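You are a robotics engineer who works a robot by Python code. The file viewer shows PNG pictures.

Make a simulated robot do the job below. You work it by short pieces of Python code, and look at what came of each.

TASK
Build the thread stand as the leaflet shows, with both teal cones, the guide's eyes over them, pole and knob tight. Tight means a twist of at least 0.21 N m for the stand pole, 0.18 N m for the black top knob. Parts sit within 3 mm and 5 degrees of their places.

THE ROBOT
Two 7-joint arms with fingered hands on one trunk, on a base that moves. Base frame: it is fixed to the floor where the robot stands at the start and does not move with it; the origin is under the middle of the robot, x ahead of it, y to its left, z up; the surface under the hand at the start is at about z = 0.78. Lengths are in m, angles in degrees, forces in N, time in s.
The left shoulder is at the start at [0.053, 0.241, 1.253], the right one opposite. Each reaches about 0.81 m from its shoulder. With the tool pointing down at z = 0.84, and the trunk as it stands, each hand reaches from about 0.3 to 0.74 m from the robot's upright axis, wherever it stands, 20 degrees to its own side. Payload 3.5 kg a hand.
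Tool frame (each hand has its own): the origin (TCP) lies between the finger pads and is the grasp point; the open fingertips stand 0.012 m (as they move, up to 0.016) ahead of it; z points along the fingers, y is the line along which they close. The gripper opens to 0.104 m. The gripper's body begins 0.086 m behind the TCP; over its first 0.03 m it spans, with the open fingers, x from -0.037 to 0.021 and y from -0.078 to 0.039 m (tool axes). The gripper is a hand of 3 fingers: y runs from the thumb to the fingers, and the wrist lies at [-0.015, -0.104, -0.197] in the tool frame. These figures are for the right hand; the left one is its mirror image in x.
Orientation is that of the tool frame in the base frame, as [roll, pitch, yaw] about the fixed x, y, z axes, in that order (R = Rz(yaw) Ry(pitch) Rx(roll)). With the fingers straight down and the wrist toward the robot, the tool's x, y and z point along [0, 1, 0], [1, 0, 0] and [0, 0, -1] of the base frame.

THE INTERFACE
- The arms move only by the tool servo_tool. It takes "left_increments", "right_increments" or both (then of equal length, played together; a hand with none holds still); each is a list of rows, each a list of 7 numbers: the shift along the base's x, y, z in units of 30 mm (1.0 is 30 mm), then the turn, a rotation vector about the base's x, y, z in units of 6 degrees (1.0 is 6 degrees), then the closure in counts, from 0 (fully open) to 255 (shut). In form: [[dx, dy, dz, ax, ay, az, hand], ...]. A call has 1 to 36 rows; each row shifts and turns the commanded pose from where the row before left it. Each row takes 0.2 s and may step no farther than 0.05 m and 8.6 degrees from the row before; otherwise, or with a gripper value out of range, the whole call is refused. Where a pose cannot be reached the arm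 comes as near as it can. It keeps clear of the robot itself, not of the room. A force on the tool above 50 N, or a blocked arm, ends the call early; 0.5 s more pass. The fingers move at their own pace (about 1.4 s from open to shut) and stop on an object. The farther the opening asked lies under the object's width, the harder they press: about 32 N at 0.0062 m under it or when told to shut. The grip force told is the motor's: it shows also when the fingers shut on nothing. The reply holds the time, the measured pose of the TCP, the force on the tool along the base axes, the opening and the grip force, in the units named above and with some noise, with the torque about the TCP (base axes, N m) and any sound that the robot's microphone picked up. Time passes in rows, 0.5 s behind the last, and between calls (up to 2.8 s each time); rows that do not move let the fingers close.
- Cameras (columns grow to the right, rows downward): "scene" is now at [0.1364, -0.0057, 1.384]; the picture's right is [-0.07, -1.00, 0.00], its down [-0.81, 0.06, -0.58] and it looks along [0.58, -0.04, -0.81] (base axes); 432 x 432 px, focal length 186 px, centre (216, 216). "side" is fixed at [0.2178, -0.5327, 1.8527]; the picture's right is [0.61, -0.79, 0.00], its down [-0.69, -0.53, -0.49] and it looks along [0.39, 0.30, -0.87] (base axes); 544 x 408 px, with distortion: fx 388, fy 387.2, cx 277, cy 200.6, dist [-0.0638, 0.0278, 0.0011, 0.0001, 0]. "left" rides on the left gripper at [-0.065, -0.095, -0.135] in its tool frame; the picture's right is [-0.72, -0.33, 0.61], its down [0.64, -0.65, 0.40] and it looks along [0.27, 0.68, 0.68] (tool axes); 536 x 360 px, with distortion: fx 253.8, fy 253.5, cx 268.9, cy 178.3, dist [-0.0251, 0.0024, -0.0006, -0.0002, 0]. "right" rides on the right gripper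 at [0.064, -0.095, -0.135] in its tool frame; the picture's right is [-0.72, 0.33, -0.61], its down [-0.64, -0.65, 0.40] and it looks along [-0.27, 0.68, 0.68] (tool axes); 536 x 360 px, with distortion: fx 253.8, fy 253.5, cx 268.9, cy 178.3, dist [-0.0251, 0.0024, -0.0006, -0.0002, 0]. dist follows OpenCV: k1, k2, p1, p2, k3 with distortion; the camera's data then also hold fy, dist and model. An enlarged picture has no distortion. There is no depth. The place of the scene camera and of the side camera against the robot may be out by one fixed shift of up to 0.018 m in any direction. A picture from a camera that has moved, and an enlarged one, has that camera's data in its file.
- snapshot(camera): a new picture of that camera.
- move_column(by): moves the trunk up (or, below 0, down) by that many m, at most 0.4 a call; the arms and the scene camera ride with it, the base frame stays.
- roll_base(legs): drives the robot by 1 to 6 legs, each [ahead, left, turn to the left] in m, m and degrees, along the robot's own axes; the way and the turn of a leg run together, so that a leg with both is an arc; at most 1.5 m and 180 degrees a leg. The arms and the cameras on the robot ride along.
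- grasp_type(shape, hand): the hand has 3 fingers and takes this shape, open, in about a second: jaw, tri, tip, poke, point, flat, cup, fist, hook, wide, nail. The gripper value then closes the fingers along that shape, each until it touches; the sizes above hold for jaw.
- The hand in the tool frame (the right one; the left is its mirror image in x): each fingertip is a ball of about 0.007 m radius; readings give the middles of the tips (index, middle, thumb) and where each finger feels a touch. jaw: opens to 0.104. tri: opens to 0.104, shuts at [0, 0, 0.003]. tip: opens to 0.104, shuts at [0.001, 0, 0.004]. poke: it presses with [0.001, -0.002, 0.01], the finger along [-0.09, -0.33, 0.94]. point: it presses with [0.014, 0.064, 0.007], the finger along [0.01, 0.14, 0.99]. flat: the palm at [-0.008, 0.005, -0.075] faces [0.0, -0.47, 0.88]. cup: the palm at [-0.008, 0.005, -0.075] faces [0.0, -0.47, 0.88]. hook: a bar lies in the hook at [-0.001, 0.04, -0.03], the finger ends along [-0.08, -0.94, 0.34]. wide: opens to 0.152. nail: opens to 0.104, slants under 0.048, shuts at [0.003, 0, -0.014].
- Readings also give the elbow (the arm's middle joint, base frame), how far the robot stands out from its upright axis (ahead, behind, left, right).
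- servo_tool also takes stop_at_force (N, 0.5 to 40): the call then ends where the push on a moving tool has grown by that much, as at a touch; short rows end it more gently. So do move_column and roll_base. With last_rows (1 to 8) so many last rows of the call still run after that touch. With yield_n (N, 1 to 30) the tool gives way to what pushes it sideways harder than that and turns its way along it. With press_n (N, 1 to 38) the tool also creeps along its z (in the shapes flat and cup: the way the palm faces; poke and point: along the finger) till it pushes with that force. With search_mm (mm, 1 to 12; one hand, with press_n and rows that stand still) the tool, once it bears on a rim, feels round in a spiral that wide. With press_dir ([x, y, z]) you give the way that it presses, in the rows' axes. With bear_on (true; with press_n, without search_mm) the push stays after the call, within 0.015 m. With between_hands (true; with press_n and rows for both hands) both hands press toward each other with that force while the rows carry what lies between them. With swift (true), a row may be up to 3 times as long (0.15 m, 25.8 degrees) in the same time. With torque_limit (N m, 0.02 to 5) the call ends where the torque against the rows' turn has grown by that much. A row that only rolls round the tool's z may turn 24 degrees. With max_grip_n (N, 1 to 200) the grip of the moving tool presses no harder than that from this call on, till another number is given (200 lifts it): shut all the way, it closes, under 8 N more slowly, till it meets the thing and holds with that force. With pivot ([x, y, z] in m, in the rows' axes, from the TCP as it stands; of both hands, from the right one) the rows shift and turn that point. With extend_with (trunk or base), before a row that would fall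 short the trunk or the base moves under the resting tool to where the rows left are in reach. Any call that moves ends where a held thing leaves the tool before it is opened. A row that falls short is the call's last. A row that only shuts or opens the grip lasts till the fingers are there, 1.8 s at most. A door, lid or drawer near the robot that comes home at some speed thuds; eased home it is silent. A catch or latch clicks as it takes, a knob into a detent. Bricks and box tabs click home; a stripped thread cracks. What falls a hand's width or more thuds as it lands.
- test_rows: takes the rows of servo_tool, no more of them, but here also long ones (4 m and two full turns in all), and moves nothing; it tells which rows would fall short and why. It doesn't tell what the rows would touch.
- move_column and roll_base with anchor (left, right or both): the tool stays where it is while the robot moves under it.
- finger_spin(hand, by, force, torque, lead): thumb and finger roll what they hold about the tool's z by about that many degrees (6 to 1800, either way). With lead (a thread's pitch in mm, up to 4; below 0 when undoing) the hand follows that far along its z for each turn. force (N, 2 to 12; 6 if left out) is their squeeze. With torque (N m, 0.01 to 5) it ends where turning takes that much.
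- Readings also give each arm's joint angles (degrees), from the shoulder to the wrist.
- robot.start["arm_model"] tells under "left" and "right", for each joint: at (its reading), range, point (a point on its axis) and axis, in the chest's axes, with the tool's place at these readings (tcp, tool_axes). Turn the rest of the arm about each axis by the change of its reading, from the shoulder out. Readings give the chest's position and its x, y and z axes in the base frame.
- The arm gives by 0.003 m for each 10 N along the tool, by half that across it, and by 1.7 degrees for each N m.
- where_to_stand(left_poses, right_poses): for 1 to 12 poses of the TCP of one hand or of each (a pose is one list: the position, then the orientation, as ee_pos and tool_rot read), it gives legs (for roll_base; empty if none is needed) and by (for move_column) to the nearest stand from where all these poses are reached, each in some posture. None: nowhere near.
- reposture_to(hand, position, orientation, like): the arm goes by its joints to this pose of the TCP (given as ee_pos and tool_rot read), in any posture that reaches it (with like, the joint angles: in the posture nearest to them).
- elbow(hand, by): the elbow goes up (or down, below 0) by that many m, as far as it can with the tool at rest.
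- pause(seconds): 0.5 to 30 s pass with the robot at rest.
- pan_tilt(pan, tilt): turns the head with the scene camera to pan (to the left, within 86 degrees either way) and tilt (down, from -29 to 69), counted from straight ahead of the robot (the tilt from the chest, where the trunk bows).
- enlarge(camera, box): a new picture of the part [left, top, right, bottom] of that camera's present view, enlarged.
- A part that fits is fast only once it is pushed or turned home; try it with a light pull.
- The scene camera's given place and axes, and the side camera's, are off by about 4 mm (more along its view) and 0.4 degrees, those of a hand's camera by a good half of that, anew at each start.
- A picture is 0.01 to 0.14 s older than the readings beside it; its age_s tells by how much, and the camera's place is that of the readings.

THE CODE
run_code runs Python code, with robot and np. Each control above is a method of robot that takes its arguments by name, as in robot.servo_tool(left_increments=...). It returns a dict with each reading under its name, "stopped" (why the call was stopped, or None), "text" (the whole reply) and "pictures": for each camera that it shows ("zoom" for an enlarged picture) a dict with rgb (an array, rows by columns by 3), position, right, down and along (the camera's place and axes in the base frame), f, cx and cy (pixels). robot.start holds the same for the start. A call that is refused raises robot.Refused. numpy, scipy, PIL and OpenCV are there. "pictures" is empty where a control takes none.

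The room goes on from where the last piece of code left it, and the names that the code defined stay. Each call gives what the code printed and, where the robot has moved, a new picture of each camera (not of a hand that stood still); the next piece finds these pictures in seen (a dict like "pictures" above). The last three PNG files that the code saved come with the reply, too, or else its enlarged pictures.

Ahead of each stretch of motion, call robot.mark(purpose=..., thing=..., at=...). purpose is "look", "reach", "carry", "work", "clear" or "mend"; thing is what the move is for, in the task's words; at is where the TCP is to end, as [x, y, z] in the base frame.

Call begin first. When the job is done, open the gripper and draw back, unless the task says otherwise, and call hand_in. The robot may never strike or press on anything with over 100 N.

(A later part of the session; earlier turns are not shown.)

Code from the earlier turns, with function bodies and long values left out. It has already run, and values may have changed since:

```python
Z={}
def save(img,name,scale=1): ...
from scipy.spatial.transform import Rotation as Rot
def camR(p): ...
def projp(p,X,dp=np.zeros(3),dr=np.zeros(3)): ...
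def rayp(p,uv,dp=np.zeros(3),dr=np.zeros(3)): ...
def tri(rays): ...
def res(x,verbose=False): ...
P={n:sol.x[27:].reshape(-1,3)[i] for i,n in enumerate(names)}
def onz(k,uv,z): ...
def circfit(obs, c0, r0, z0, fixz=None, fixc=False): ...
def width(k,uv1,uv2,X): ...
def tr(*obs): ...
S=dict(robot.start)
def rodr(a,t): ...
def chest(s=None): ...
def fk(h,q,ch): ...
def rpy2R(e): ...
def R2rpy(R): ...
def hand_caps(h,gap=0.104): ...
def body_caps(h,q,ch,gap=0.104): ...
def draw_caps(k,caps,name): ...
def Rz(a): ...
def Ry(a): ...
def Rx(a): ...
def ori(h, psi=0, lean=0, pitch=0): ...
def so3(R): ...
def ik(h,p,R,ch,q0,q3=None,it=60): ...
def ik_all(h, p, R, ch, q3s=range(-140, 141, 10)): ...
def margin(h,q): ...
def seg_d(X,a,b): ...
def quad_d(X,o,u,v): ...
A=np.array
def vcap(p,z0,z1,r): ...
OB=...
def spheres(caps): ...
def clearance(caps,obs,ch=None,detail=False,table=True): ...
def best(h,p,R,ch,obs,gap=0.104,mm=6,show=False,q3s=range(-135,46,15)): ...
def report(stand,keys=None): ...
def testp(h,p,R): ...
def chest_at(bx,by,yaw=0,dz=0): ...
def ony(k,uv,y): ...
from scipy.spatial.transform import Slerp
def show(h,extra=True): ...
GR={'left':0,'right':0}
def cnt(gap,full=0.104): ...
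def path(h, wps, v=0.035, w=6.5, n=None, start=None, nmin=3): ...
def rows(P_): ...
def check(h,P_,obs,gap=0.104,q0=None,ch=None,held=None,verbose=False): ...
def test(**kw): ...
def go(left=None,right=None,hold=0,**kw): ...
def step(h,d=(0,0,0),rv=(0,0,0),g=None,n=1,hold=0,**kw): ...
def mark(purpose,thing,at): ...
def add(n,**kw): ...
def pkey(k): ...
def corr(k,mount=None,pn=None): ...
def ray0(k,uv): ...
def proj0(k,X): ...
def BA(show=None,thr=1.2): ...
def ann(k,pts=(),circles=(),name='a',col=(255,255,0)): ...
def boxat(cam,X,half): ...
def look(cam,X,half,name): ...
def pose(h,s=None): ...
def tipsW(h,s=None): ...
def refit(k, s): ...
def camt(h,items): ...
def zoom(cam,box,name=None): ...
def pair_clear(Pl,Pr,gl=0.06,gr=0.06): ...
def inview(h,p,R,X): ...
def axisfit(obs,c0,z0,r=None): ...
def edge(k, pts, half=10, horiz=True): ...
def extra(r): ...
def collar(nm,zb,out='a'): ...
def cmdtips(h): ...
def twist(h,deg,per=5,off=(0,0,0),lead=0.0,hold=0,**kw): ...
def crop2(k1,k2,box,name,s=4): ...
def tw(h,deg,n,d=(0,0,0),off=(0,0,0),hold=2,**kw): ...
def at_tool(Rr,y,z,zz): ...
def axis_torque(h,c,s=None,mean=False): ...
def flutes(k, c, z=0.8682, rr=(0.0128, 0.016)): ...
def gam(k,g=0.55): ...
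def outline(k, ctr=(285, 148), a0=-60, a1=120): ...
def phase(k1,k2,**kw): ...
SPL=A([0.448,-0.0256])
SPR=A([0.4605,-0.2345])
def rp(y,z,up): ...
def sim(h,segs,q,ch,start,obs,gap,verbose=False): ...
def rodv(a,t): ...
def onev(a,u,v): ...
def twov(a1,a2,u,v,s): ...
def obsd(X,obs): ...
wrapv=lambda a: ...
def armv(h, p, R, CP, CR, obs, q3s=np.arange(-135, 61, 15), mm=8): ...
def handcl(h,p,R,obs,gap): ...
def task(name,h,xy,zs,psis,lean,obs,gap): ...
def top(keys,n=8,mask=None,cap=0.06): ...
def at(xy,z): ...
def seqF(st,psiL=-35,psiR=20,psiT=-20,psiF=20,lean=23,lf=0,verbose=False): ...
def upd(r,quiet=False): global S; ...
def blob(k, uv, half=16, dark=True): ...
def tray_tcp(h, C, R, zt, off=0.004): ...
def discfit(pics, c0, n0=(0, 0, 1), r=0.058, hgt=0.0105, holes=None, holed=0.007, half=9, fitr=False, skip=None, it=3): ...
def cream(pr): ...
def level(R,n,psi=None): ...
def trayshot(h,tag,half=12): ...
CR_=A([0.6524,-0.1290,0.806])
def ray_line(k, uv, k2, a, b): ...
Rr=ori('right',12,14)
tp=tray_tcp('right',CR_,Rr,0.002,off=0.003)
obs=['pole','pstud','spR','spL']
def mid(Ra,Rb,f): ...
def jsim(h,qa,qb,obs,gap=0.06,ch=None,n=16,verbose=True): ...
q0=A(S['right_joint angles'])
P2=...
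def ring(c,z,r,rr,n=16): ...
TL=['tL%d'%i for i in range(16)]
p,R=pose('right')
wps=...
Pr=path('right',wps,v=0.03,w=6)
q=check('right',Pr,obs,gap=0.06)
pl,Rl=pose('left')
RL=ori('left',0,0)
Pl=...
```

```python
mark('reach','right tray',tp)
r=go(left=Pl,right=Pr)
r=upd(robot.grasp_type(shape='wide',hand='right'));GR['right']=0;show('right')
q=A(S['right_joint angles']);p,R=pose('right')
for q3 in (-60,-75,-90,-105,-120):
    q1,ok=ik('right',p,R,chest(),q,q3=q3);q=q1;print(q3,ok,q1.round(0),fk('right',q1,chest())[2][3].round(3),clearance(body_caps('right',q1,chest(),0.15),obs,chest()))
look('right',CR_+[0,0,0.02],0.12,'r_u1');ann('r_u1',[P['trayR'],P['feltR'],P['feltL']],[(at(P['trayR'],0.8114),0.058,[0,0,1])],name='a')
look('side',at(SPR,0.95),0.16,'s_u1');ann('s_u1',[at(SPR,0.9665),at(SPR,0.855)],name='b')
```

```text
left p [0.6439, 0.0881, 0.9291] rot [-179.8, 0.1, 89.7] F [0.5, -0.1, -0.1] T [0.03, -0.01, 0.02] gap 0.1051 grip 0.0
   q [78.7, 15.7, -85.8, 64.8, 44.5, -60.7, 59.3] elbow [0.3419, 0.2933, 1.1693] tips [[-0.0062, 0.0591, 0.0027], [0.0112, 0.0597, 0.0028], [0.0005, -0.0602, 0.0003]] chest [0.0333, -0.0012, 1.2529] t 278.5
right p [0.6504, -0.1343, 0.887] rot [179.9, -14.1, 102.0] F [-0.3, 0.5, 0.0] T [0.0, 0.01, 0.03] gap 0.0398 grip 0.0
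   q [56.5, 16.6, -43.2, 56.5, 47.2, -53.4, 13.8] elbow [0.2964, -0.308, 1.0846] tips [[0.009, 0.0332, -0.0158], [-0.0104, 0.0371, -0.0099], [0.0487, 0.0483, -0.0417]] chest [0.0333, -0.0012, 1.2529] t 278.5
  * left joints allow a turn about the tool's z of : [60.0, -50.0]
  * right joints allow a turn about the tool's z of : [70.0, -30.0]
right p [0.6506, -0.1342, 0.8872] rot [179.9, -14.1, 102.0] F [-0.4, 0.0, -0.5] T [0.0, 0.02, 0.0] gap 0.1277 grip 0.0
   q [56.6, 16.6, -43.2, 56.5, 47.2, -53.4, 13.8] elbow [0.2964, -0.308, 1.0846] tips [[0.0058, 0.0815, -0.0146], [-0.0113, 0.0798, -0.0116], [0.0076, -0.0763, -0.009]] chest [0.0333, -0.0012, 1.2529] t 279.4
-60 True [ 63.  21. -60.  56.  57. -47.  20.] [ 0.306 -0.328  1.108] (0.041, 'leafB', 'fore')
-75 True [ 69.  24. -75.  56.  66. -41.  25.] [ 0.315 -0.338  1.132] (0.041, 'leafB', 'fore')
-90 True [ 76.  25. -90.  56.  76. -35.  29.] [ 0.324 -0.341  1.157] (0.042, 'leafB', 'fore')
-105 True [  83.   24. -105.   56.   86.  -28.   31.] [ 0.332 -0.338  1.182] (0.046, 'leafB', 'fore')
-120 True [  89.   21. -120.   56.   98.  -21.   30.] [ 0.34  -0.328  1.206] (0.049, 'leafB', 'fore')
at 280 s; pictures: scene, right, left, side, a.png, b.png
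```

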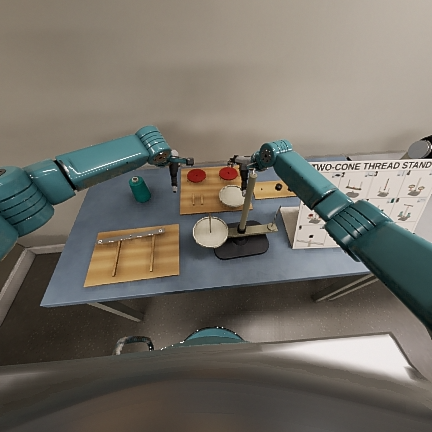

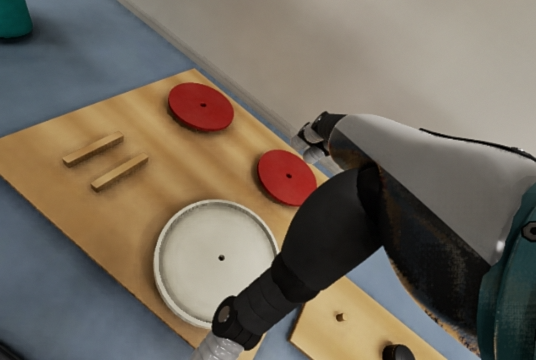

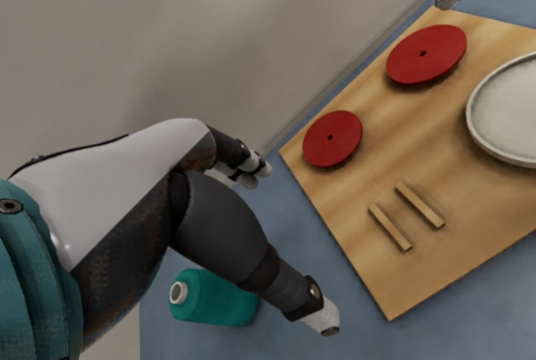

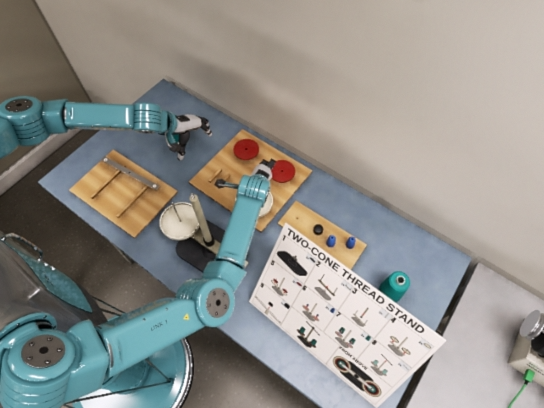

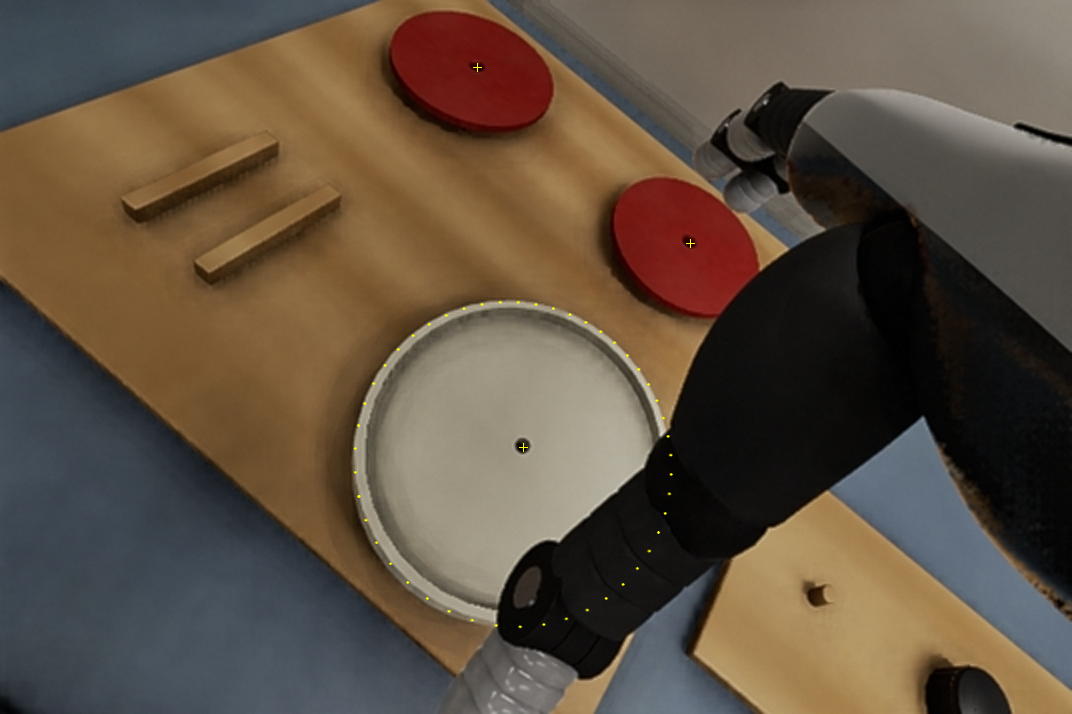

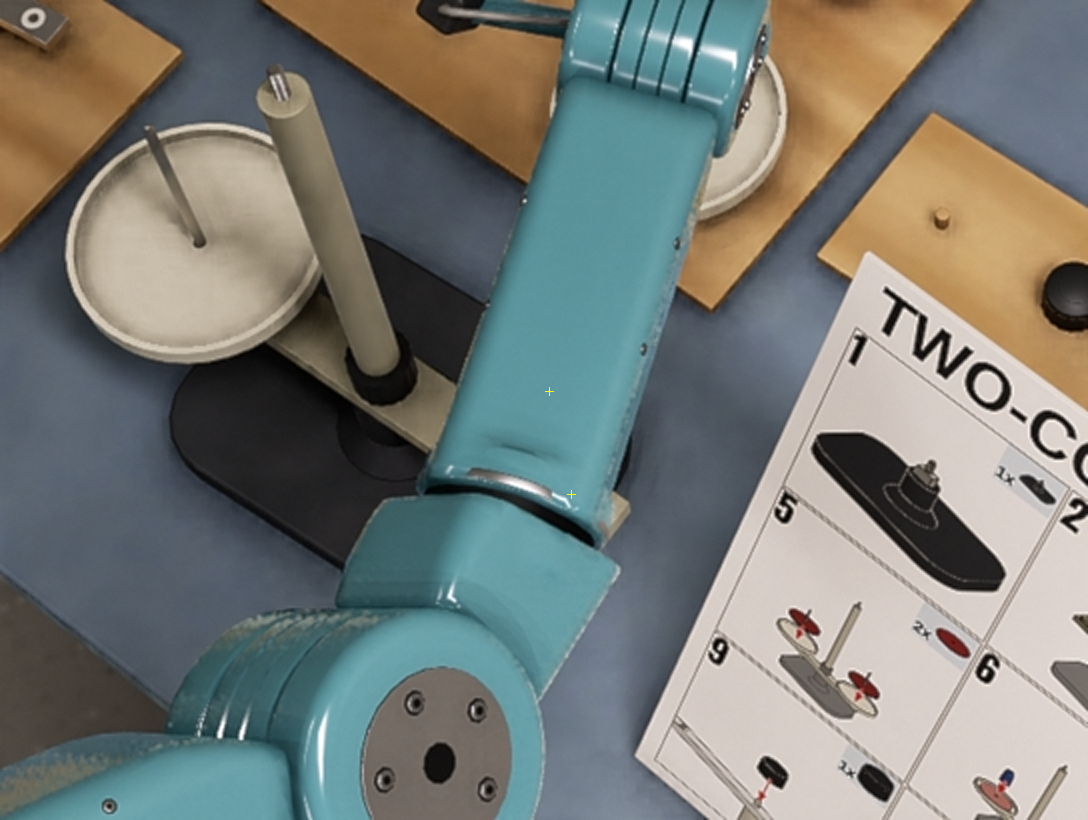

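```python
r=upd(robot.elbow(hand='right',by=0.10));show('right');extra(r)
CR_=A([0.6522,-0.1294,0.806]);tp=tray_tcp('right',CR_,Rr,0.002,off=0.003);tp[2]=0.8075;tp[:2]+=0.0015*Rr[:2,1];print(tp,(CR_-tp)@Rr)
Pr=path('right',[(tp+[0,0,0.04],Rr,0),(tp,Rr,4)],v=0.022)
q=check('right',Pr,obs,gap=0.15,verbose=True);test(right=Pr)
```

```text
right p [0.6507, -0.1343, 0.887] rot [179.9, -14.1, 101.9] F [-0.1, -0.5, -0.6] T [0.0, 0.03, 0.0] gap 0.152 grip 0.1
   q [81.9, 23.8, -103.4, 56.2, 84.6, -28.5, 30.3] elbow [0.3325, -0.336, 1.18] tips [[0.0064, 0.0822, -0.0147], [-0.01, 0.0832, -0.0134], [0.0007, -0.084, -0.0154]] chest [0.033, -0.0012, 1.2536] t 281.4
[ 0.6544 -0.1325  0.8075] [ 0.003  -0.0015  0.0023]
0 [ 0.651 -0.135  0.88 ] True (0.043, 'leafB', 'fore') [  81.   23. -103.   55.   85.  -28.   29.] [ 0.331 -0.334  1.175]
1 [ 0.653 -0.133  0.865] True (0.038, 'leafB', 'fore') [  79.   21. -102.   50.   87.  -27.   25.] [ 0.331 -0.324  1.164]
2 [ 0.654 -0.132  0.845] True (0.036, 'leafB', 'fore') [  76.   19. -101.   45.   90.  -26.   20.] [ 0.33  -0.311  1.15 ]
3 [ 0.654 -0.132  0.825] True (0.035, 'leafF', 'fore') [ 73.  16. -98.  39.  93. -25.  14.] [ 0.327 -0.297  1.135]
4 [ 0.654 -0.132  0.812] True (0.032, 'spR', 'fore') [ 71.  14. -96.  34.  96. -25.   7.] [ 0.324 -0.285  1.125]
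5 [ 0.654 -0.132  0.808] True (0.028, 'spR', 'fore') [ 70.  13. -95.  32.  97. -25.   5.] [ 0.324 -0.279  1.121]
rows 6 min clearance ((0.028, 'spR', 'fore'), 5, True) ik fails [] end q [ 70.  13. -95.  32.  97. -25.   5.] elbow [ 0.324 -0.279  1.121]
every row is in reach
at 281 s; pictures: scene, side
```

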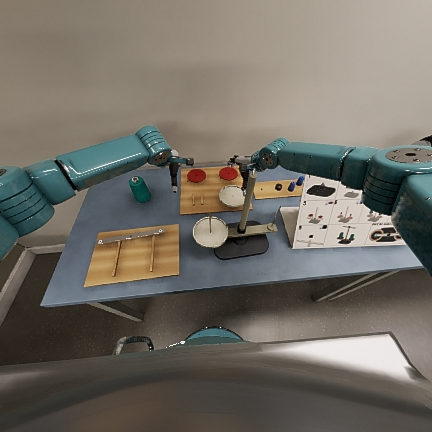

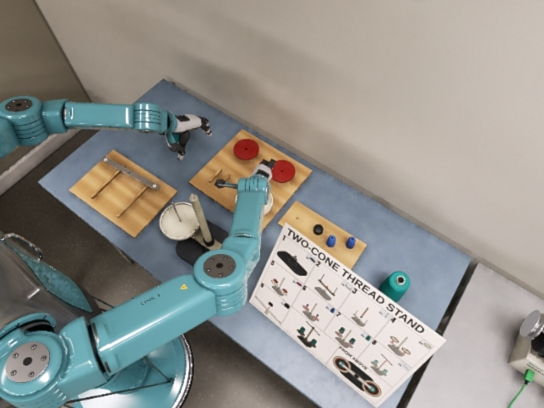

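```python
r=go(right=Pr)
p,R=pose('right');print(p,tp-p,(CR_-p)@R)
look('right',CR_,0.10,'r_u2');b=blob('r_u2',proj0('r_u2',at(CR_,0.8044)),24);X=onz('r_u2',b,0.8044);print(X,(at(X,0.806)-p)@R)
ann('r_u2',[at(CR_,0.8044)],[(at(CR_,0.8114),0.058,[0,0,1])],name='a')
look('scene',at(SPR,0.97),0.15,'h_u2');save(Z['h_u2'],'b',2)
```

```text
right p [0.6527, -0.1329, 0.8062] rot [-180.0, -14.2, 102.0] F [-0.2, -0.1, 0.5] T [0.0, -0.02, -0.02] gap 0.1506 grip 0.0
   q [69.1, 12.6, -92.2, 31.3, 96.1, -25.8, 3.6] elbow [0.3222, -0.2802, 1.1196] tips [[0.0058, 0.0823, -0.014], [-0.0115, 0.0826, -0.012], [0.0002, -0.0831, -0.0141]] chest [0.0332, -0.0011, 1.2535] t 282.9
  * right joints allow a turn about the tool's z of : [0.0, 0.0]
[ 0.6543 -0.134   0.8064] [0.0001 0.0015 0.0011] [ 0.0047 -0.001   0.0016]
[ 0.6512 -0.1298  0.8044] [ 0.0045 -0.0021  0.0015]
at 283 s; pictures: scene, right, side, a.png, b.png
```

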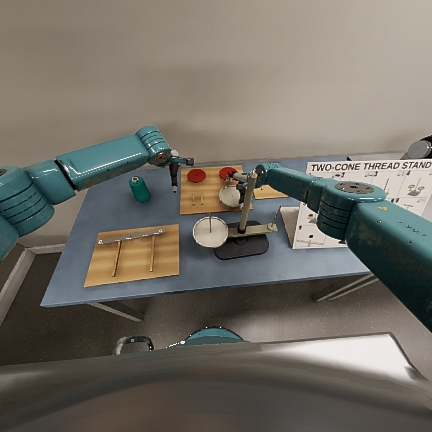

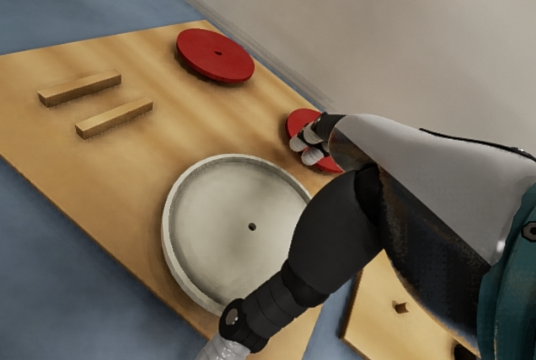

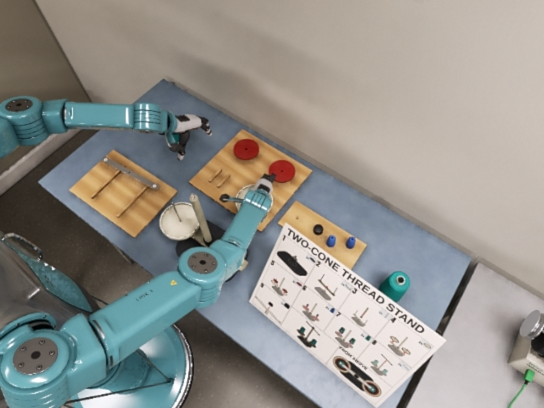

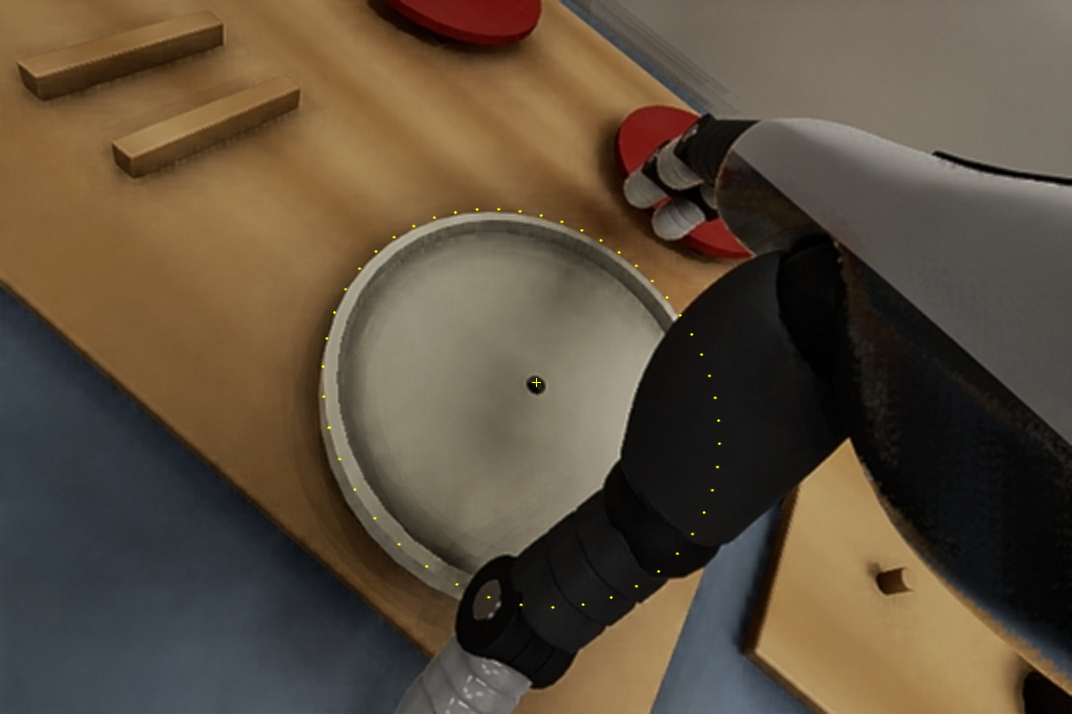

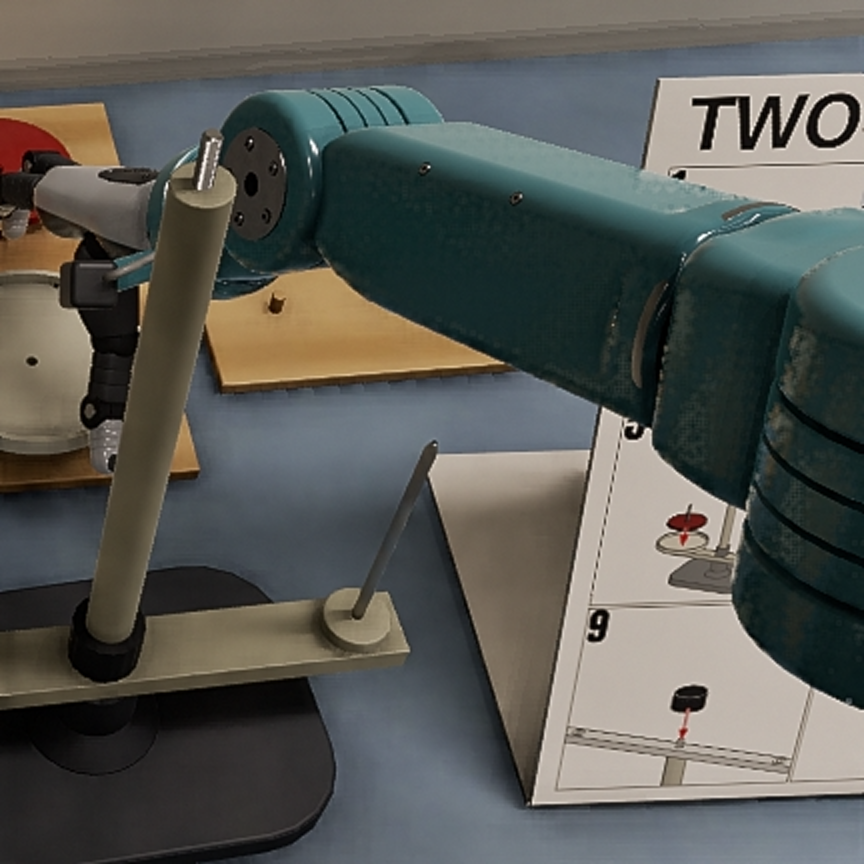

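```python
r=upd(robot.servo_tool(right_increments=[[0,0.0012/0.03,0.0008/0.03,0,0,0,12],[0,0,0,0,0,0,120]],max_grip_n=16));GR['right']=120
show('right');extra(r)
p,R=pose('right');T=tipsW('right');print(p,[(np.linalg.norm(t[:2]-CR_[:2]).round(4),t[2].round(4)) for t in T])
ok=S['right_touch'] is not None and all(t is not None for t in S['right_touch']) and 0.10<S['right_finger_gap']<0.116
if ok:
    print([(p+R@A(t)).round(4) for t in S['right_touch']])
    HT=(at(CR_,0.801)-p)@R;NT=R[2].copy()
    mark('carry','right tray',at(SPR,0.865))
    r=go(right=path('right',[(p+[0,0,0.02],None,None)],n=4),hold=1)
    ks,c,n=trayshot('right','u3')
    look('left',c,0.10,'l_u3');ann('l_u3',[c-0.007*n],[(c,0.058,n)],name='b')
    c3,n3=discfit(ks+['l_u3'],c,n,half=12)
```

```text
right p [0.6538, -0.1311, 0.8098] rot [179.7, -14.1, 102.2] F [-1.2, -0.2, 3.2] T [0.0, -0.06, 0.01] gap 0.1076 grip 15.4
   q [69.4, 12.7, -92.7, 32.1, 95.5, -25.7, 4.8] elbow [0.3228, -0.2775, 1.1167] tips [[0.0058, 0.0577, 0.0032], [-0.0109, 0.0566, 0.0041], [0.0011, -0.0651, -0.001]] chest [0.0328, 0.0002, 1.2546] t 284.6
  * right_touch : [[0.0061, 0.0525, 0.001], [-0.0088, 0.0518, 0.0035], [0.0, -0.0599, -0.0028]]
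  * right joints allow a turn about the tool's z of : [0.0, 0.0]
[ 0.6543 -0.1302  0.8098] [(np.float64(0.0598), np.float64(0.8084)), (np.float64(0.0595), np.float64(0.8035)), (np.float64(0.0632), np.float64(0.8108))]
[array([ 0.7044, -0.1132,  0.8106]), array([ 0.7066, -0.1268,  0.8045]), array([ 0.5959, -0.1435,  0.8123])]
right p [0.6532, -0.1325, 0.8298] rot [-179.7, -14.0, 101.9] F [-0.8, -0.5, -0.5] T [0.02, 0.01, 0.03] gap 0.1065 grip 15.4
   q [74.0, 16.4, -99.9, 40.2, 94.2, -25.5, 14.4] elbow [0.3269, -0.2971, 1.1433] tips [[0.0058, 0.0577, 0.0032], [-0.0102, 0.0567, 0.0038], [-0.0005, -0.0646, -0.0008]] chest [0.0327, -0.0005, 1.2537] t 285.8
  * right_touch : [[0.0064, 0.0508, 0.0028], [-0.0091, 0.0524, 0.0053], [0.0001, -0.0599, -0.002]]
  * right joints allow a turn about the tool's z of : [0.0, 0.0]
expected c [ 0.6516 -0.1318  0.8314] [0.009 0.003 1.   ] [array([525., 401.]), array([555., 429.]), array([440., 454.])]
c [ 0.6491 -0.13    0.8314] tilt x,y deg [2.  1.3] r 0.058 n {'r_u3': 43, 's_u3': 38, 'h_u3': 34, 'l_u3': 14} med res 0.98
at 286 s; pictures: scene, right, side, a.png, c.png, b.png
```

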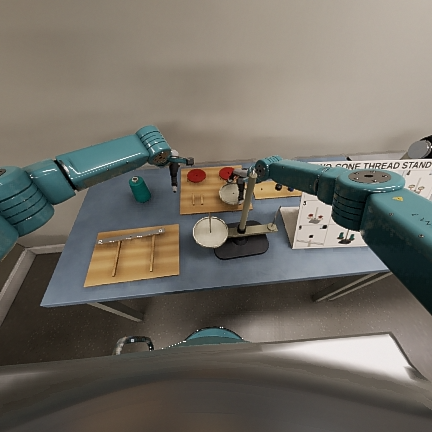

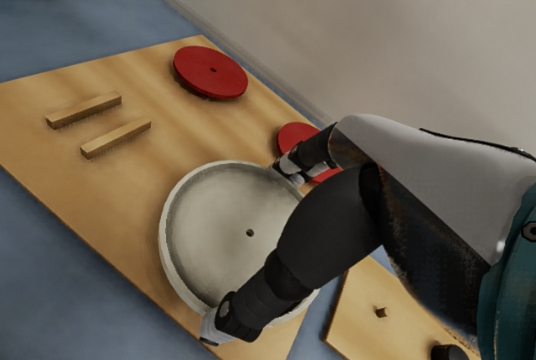

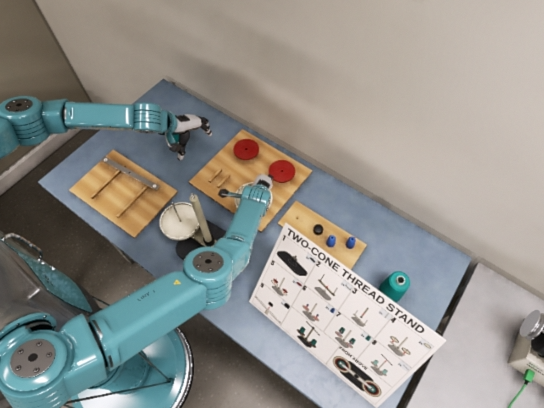

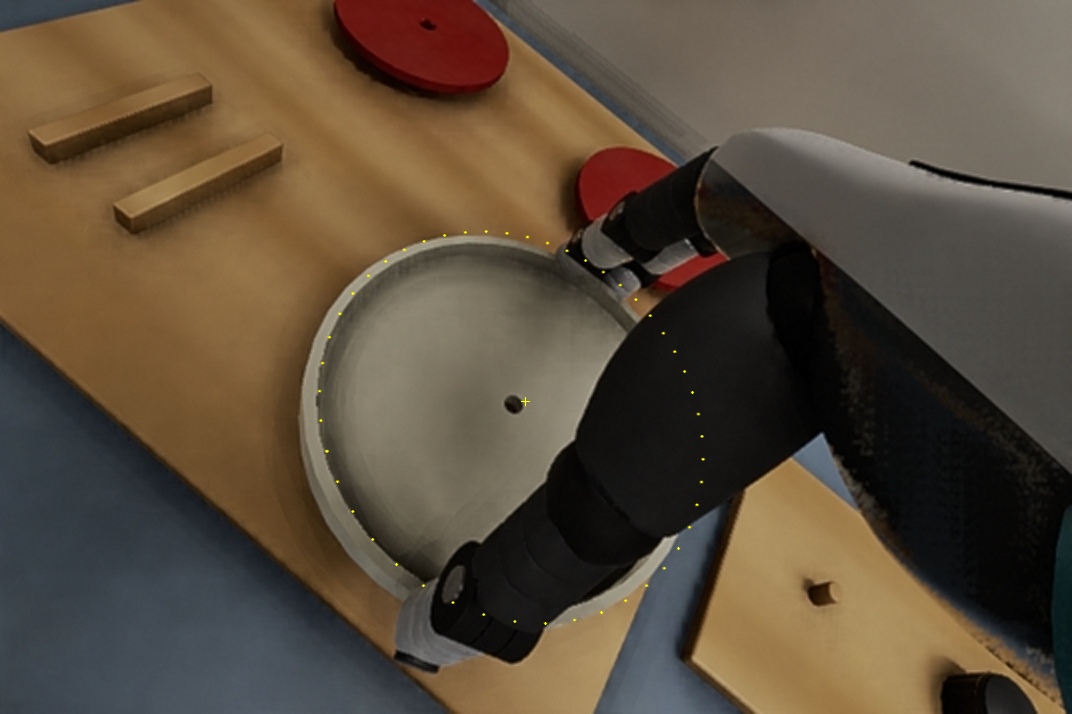

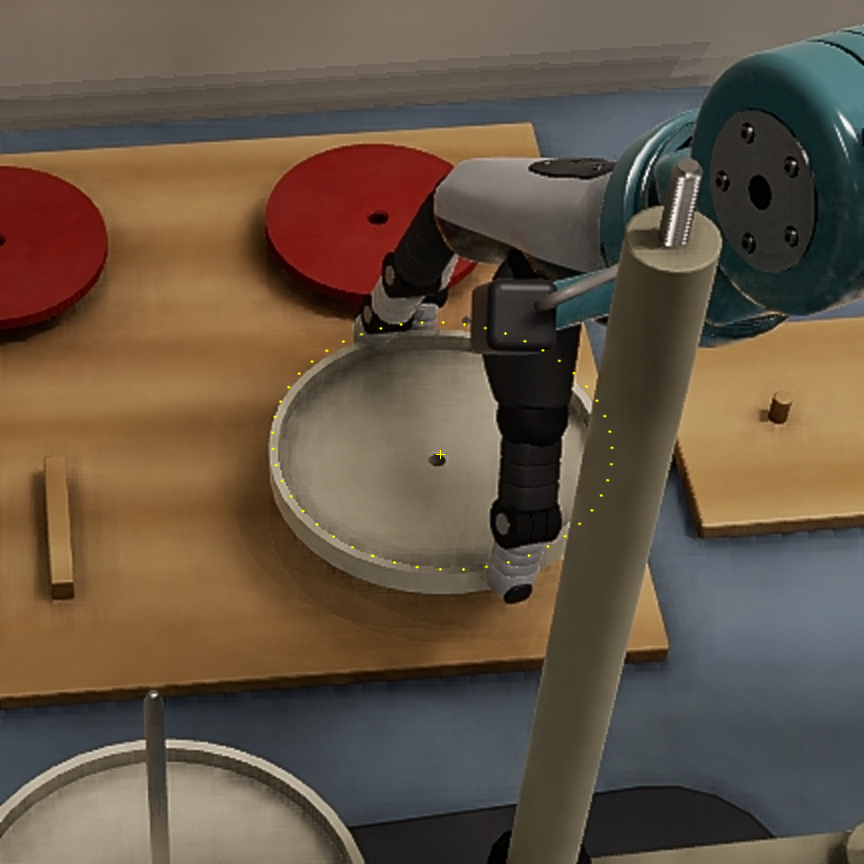

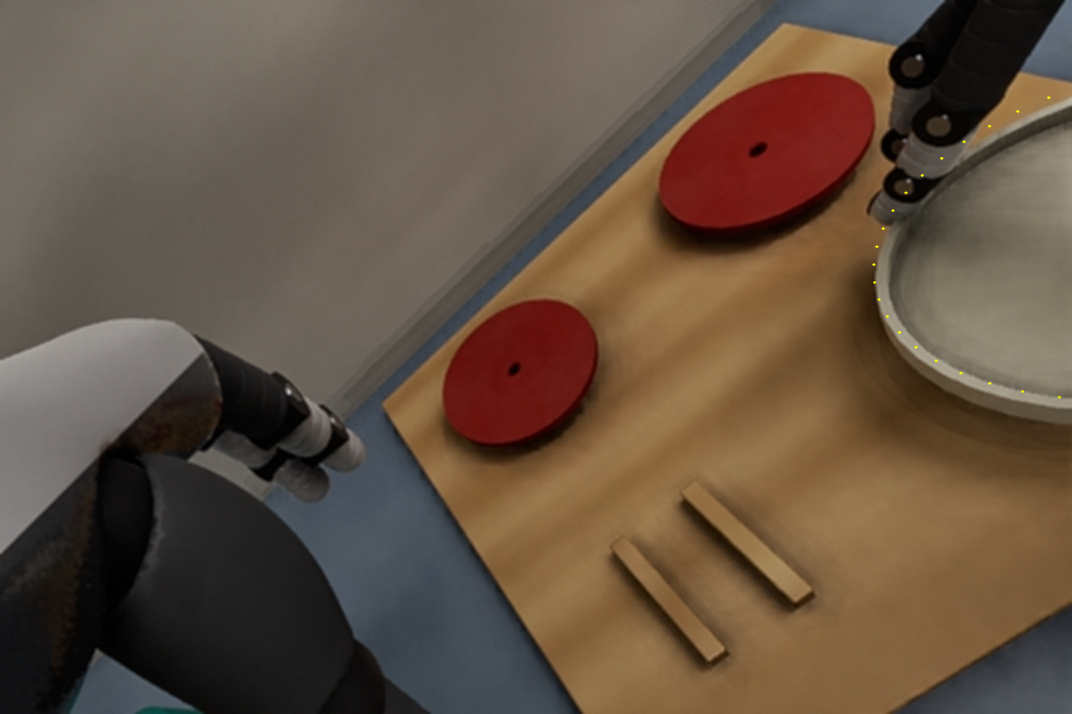

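```python
hs={'r_u3':blob('r_u3',(514,404),24),'h_u3':blob('h_u3',(438,459),22)}
c3,n3=discfit(['r_u3','h_u3','l_u3'],c3,n3,holes=hs)
p,R=pose('right');HT=(c3-0.0105*n3-p)@R;NT=n3@R;print(HT,NT)
def heldring(HT,NT,r=0.052,rr=0.006,dz=0.005):
    e1=np.cross(NT,[0,1,0]);e1/=np.linalg.norm(e1);e2=np.cross(NT,e1)
    return [(HT+dz*NT+r*(np.cos(t)*e1+np.sin(t)*e2),)*2+(rr,) for t in np.linspace(0,2*np.pi,24)]
R3=level(R,n3,12);tgt=at(SPR,0.979)-R3@HT
Pr=path('right',[(p+[-0.005,-0.008,0.045],level(R,n3),None),(A([0.615,-0.185,0.955]),R3,None),(A([0.555,-0.218,1.0]),R3,None),(A([0.495,-0.231,1.003]),R3,None),(tgt,R3,None)],v=0.024,w=4)
q=check('right',Pr,obs,gap=0.11,held=heldring(HT,NT),verbose=True);test(right=Pr)
P2=path('right',[(at(SPR,0.8585)-R3@HT,R3,None)],start=Pr[-1][:2]);check('right',P2,['pole','pstud'],gap=0.11,q0=q,verbose=True);check('right',P2,['pole','pstud'],gap=0.152,q0=q);
```

```text
c [ 0.6488 -0.1296  0.8318] tilt x,y deg [2.2 1.8] r 0.058 n {'r_u3': 44, 'h_u3': 30, 'l_u3': 12} med res 0.67
[ 0.0016 -0.0046  0.0091] [ 0.2645  0.0383 -0.9636]
0 [ 0.653 -0.133  0.837] True (0.034, 'leafF', 'fore') [  75.   18. -101.   43.   93.  -25.   18.] [ 0.328 -0.307  1.145]
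1 [ 0.652 -0.136  0.855] True (0.032, 'leafB', 'fore') [  78.   21. -103.   50.   89.  -24.   24.] [ 0.328 -0.325  1.159]
2 [ 0.648 -0.141  0.877] True (0.033, 'leafB', 'fore') [  81.   25. -105.   57.   85.  -24.   30.] [ 0.327 -0.345  1.175]
3 [ 0.643 -0.149  0.897] True (0.035, 'leafB', 'fore') [  84.   29. -106.   63.   83.  -25.   34.] [ 0.324 -0.362  1.19 ]
4 [ 0.636 -0.16   0.917] True (0.037, 'leafB', 'wrist') [  87.   33. -107.   69.   82.  -26.   37.] [ 0.318 -0.38   1.205]
5 [ 0.627 -0.172  0.936] True (0.034, 'pole', 'cam') [  89.   36. -107.   74.   80.  -28.   39.] [ 0.309 -0.398  1.217]
6 [ 0.617 -0.183  0.952] True (0.034, 'pole', 'cam') [  92.   40. -107.   79.   80.  -29.   40.] [ 0.3   -0.414  1.228]
7 [ 0.604 -0.193  0.968] True (0.037, 'leafB', 'flange') [  94.   44. -107.   84.   78.  -31.   41.] [ 0.289 -0.43   1.238]
8 [ 0.588 -0.203  0.984] True (0.045, 'leafB', 'flange') [  96.   48. -108.   90.   77.  -33.   43.] [ 0.275 -0.447  1.247]
9 [ 0.569 -0.213  0.996] True (0.043, 'spR', 'th2') [  98.   52. -108.   96.   75.  -34.   45.] [ 0.259 -0.463  1.253]
10 [ 0.55 -0.22  1.  ] True (0.03, 'spR', 'th2') [  99.   56. -108.  101.   73.  -35.   48.] [ 0.243 -0.476  1.256]
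11 [ 0.528 -0.225  1.002] True (0.021, 'spR', 'th2') [ 100.   60. -109.  107.   70.  -36.   50.] [ 0.227 -0.489  1.256]
12 [ 0.504 -0.229  1.003] True (0.026, 'spR', 'th2') [ 100.   64. -109.  112.   66.  -37.   53.] [ 0.209 -0.5    1.256]
13 [ 0.483 -0.234  1.   ] True (0.035, 'leafF', 'held') [ 100.   68. -109.  117.   63.  -38.   55.] [ 0.193 -0.509  1.253]
14 [ 0.47  -0.236  0.991] True (0.036, 'leafF', 'held') [  98.   70. -110.  120.   60.  -37.   57.] [ 0.183 -0.514  1.249]
15 [ 0.465 -0.237  0.988] True (0.037, 'leafF', 'held') [  98.   70. -110.  120.   59.  -37.   58.] [ 0.18  -0.516  1.248]
rows 16 min clearance ((0.021, 'spR', 'th2'), 11, True) ik fails [] end q [  98.   70. -110.  120.   59.  -37.   58.] elbow [ 0.18  -0.516  1.248]
every row is in reach
0 [ 0.465 -0.237  0.978] True (0.053, 'leafF', 'mid1') [  97.   70. -110.  120.   57.  -36.   59.] [ 0.182 -0.515  1.245]
1 [ 0.465 -0.237  0.955] True (0.046, 'leafF', 'backM') [  93.   69. -111.  118.   52.  -33.   62.] [ 0.187 -0.512  1.237]
2 [ 0.465 -0.237  0.925] True (0.038, 'leafF', 'backM') [  88.   67. -111.  115.   46.  -30.   66.] [ 0.193 -0.508  1.225]
3 [ 0.465 -0.237  0.894] True (0.031, 'leafF', 'backM') [  83.   65. -111.  112.   39.  -27.   70.] [ 0.2   -0.503  1.21 ]
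4 [ 0.465 -0.237  0.874] True (0.027, 'leafF', 'backM') [  80.   63. -110.  109.   35.  -26.   72.] [ 0.203 -0.499  1.199]
5 [ 0.465 -0.237  0.867] True (0.025, 'leafF', 'backM') [  78.   63. -110.  108.   34.  -25.   73.] [ 0.204 -0.497  1.196]
rows 6 min clearance ((0.025, 'leafF', 'backM'), 5, True) ik fails [] end q [  78.   63. -110.  108.   34.  -25.   73.] elbow [ 0.204 -0.497  1.196]
rows 6 min clearance ((0.025, 'leafF', 'backM'), 5, True) ik fails [] end q [  78.   63. -110.  108.   34.  -25.   73.] elbow [ 0.204 -0.497  1.196]
at 286 s; pictures: scene, side
```

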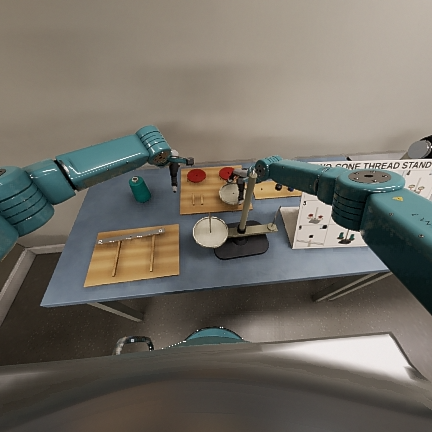

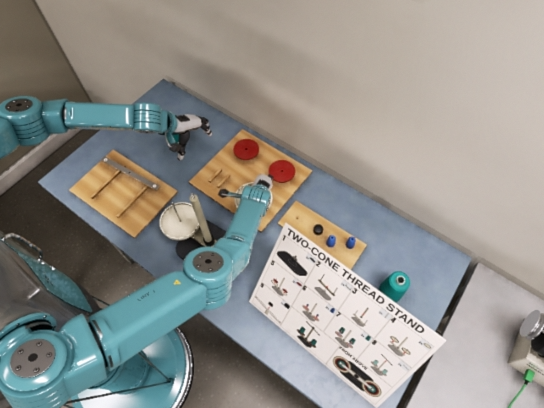

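```python
mark('carry','right tray',at(SPR,0.8585)-R3@HT)
r=go(right=Pr)
ks,c,n=trayshot('right','u4')
```

```text
right p [0.4651, -0.2356, 0.9854] rot [177.6, -15.1, 102.5] F [0.2, 0.5, -0.5] T [-0.01, -0.02, 0.0] gap 0.1072 grip 16.4
   q [95.1, 70.1, -107.5, 120.3, 57.4, -37.5, 58.2] elbow [0.1805, -0.5165, 1.2438] tips [[0.0052, 0.0359, 0.0078], [-0.0098, 0.0593, 0.0043], [0.0007, -0.0603, 0.0002]] chest [0.0336, 0.0007, 1.2566] t 289.5
  * right_touch : [None, [-0.009, 0.0566, 0.004], [0.0023, -0.0549, 0.002]]
  * right joints allow a turn about the tool's z of : [160.0, -10.0]
expected c [ 0.4615 -0.2323  0.9885] [-0.003  0.004  1.   ] [array([534., 408.]), array([556., 425.]), array([431., 461.])]
at 290 s; pictures: scene, right, side, a.png, b.png, c.png
```

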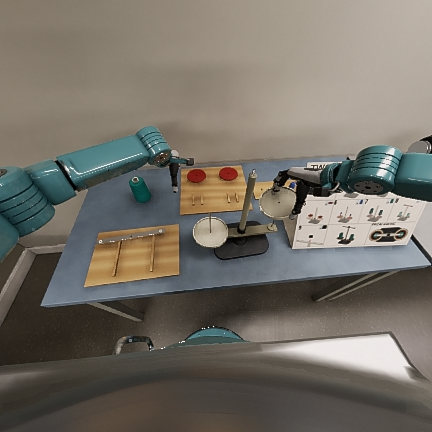

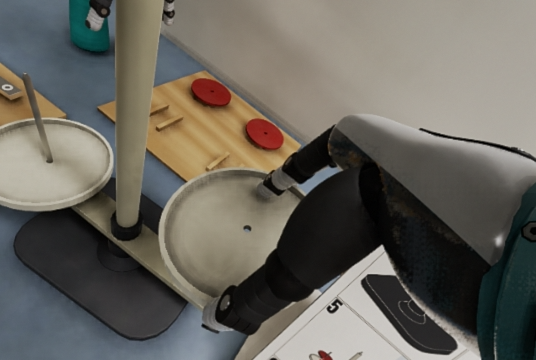

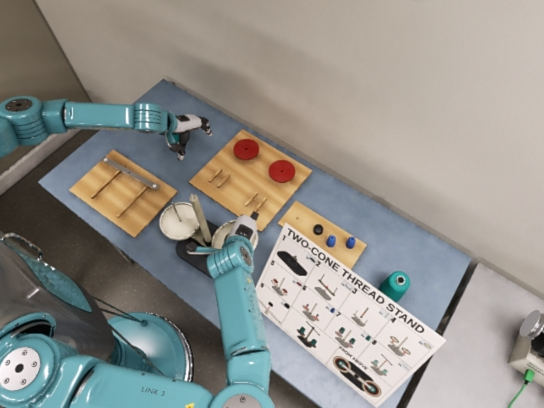

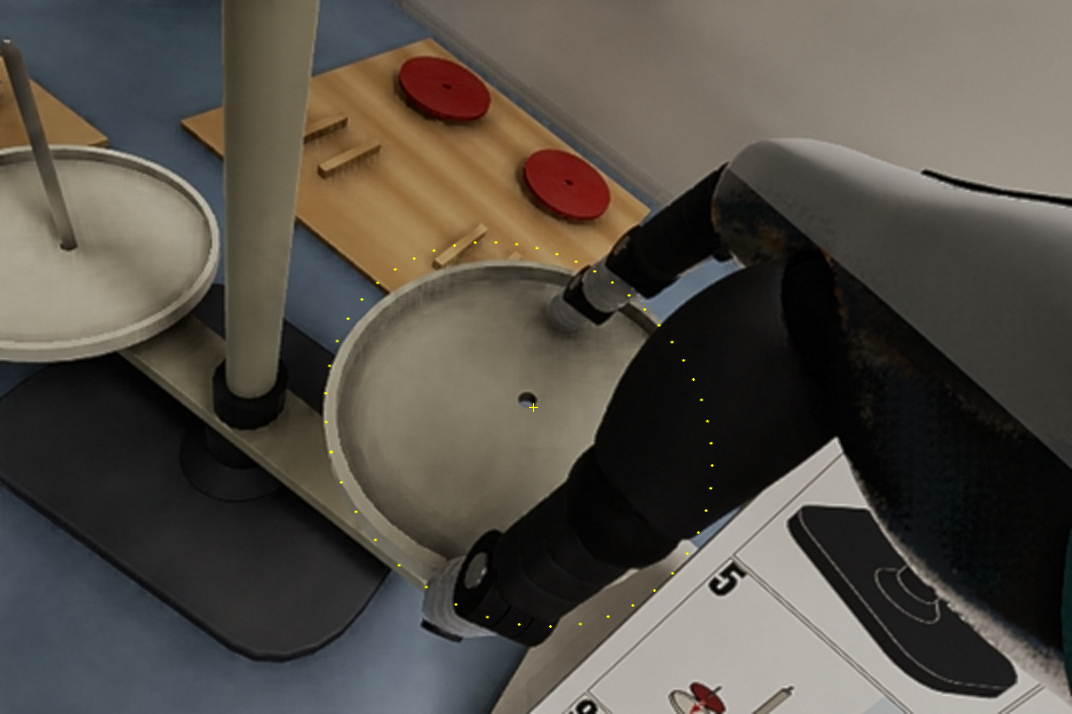

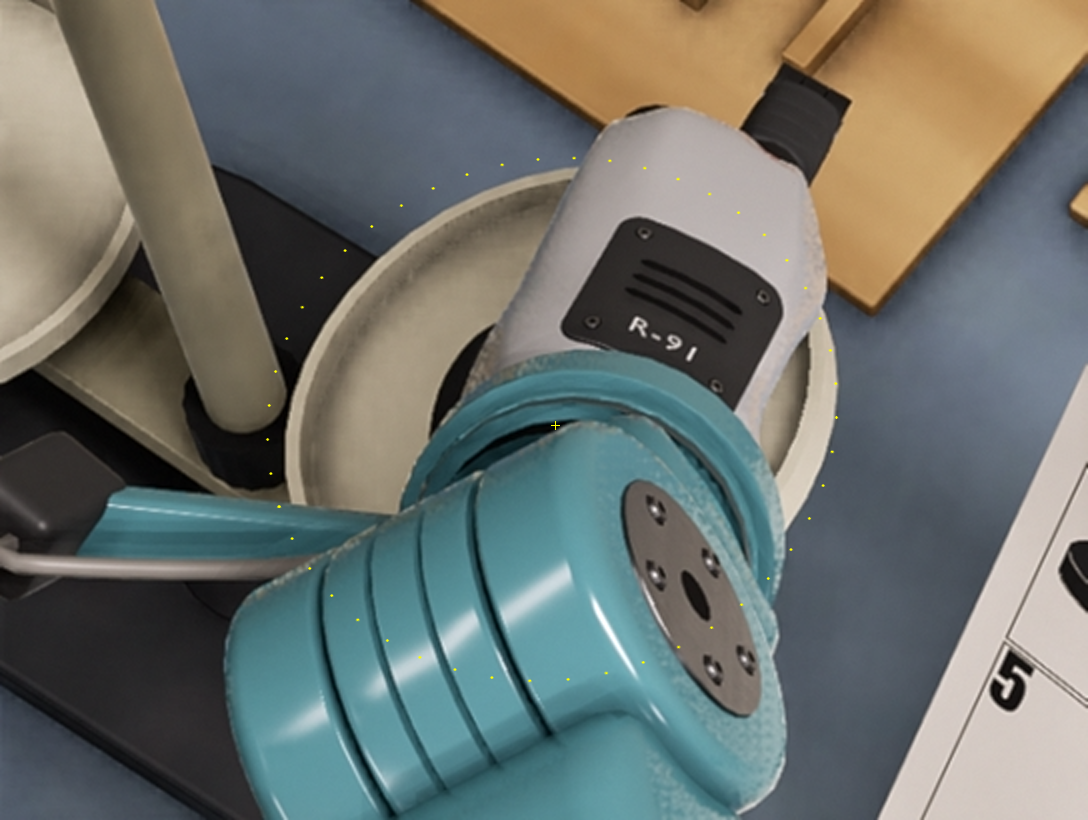

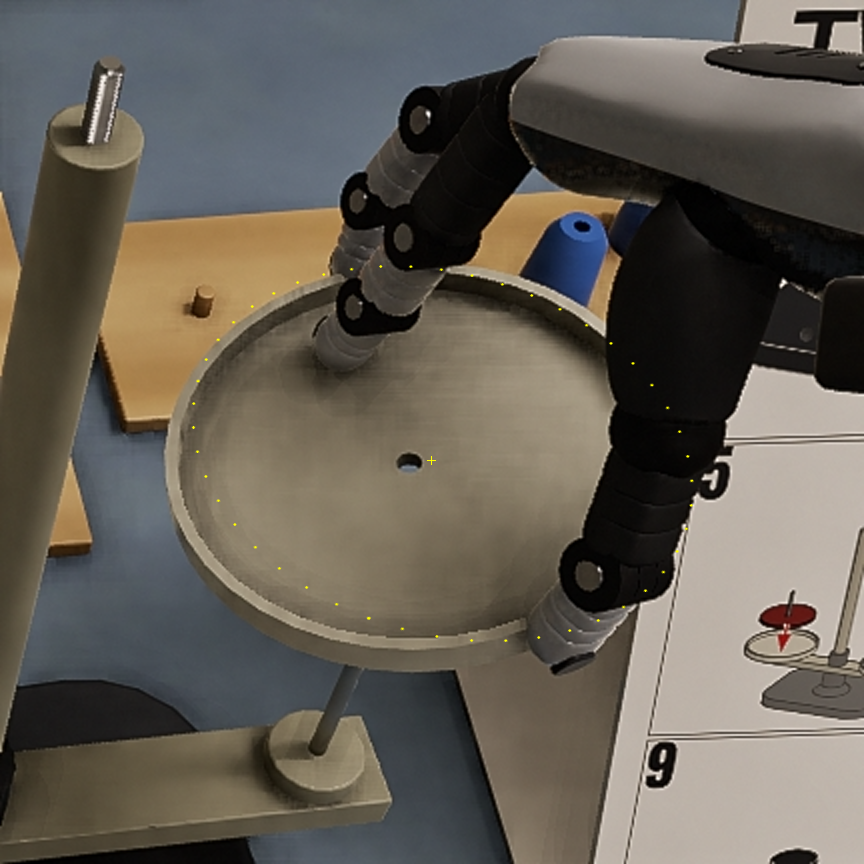

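```python
hs={'r_u4':blob('r_u4',(527,400),26),'h_u4':blob('h_u4',(409,462),34)};print(hs)
X=tri([ray0(k,hs[k]) for k in hs]);print('hole',X)
FEAT=cream
c4,n4=discfit(['r_u4','h_u4','s_u4'],X+[0,0.001,0.007],(-0.02,0.17,1),holes=hs,half=14,it=4)
for k,nm in zip(['r_u4','s_u4','h_u4'],'abc'): ann(k,[c4-0.007*n4,at(SPR,0.966),at(SPR,0.8545)],[(c4,0.058,n4),(c4-0.0105*n4,0.058,n4)],name=nm)
p,R=pose('right')
for t in tipsW('right'): print(((t-c4)@n4).round(4),np.linalg.norm(np.cross(t-c4,n4)).round(4),t.round(4))
```

```text
{'r_u4': (np.float64(527.9), np.float64(398.4)), 'h_u4': (np.float64(409.5), np.float64(460.6))}
hole [ 0.4653 -0.2292  0.9773]
c [ 0.4657 -0.228   0.9827] tilt x,y deg [-0.5 15.3] r 0.058 n {'r_u4': 33, 'h_u4': 36, 's_u4': 33} med res 0.62
0.0007 0.0354 [ 0.5003 -0.2209  0.9818]
-0.0018 0.0608 [ 0.5264 -0.2311  0.9822]
-0.0033 0.0613 [ 0.4073 -0.247   0.984 ]
at 290 s; pictures: a.png, b.png, c.png
```

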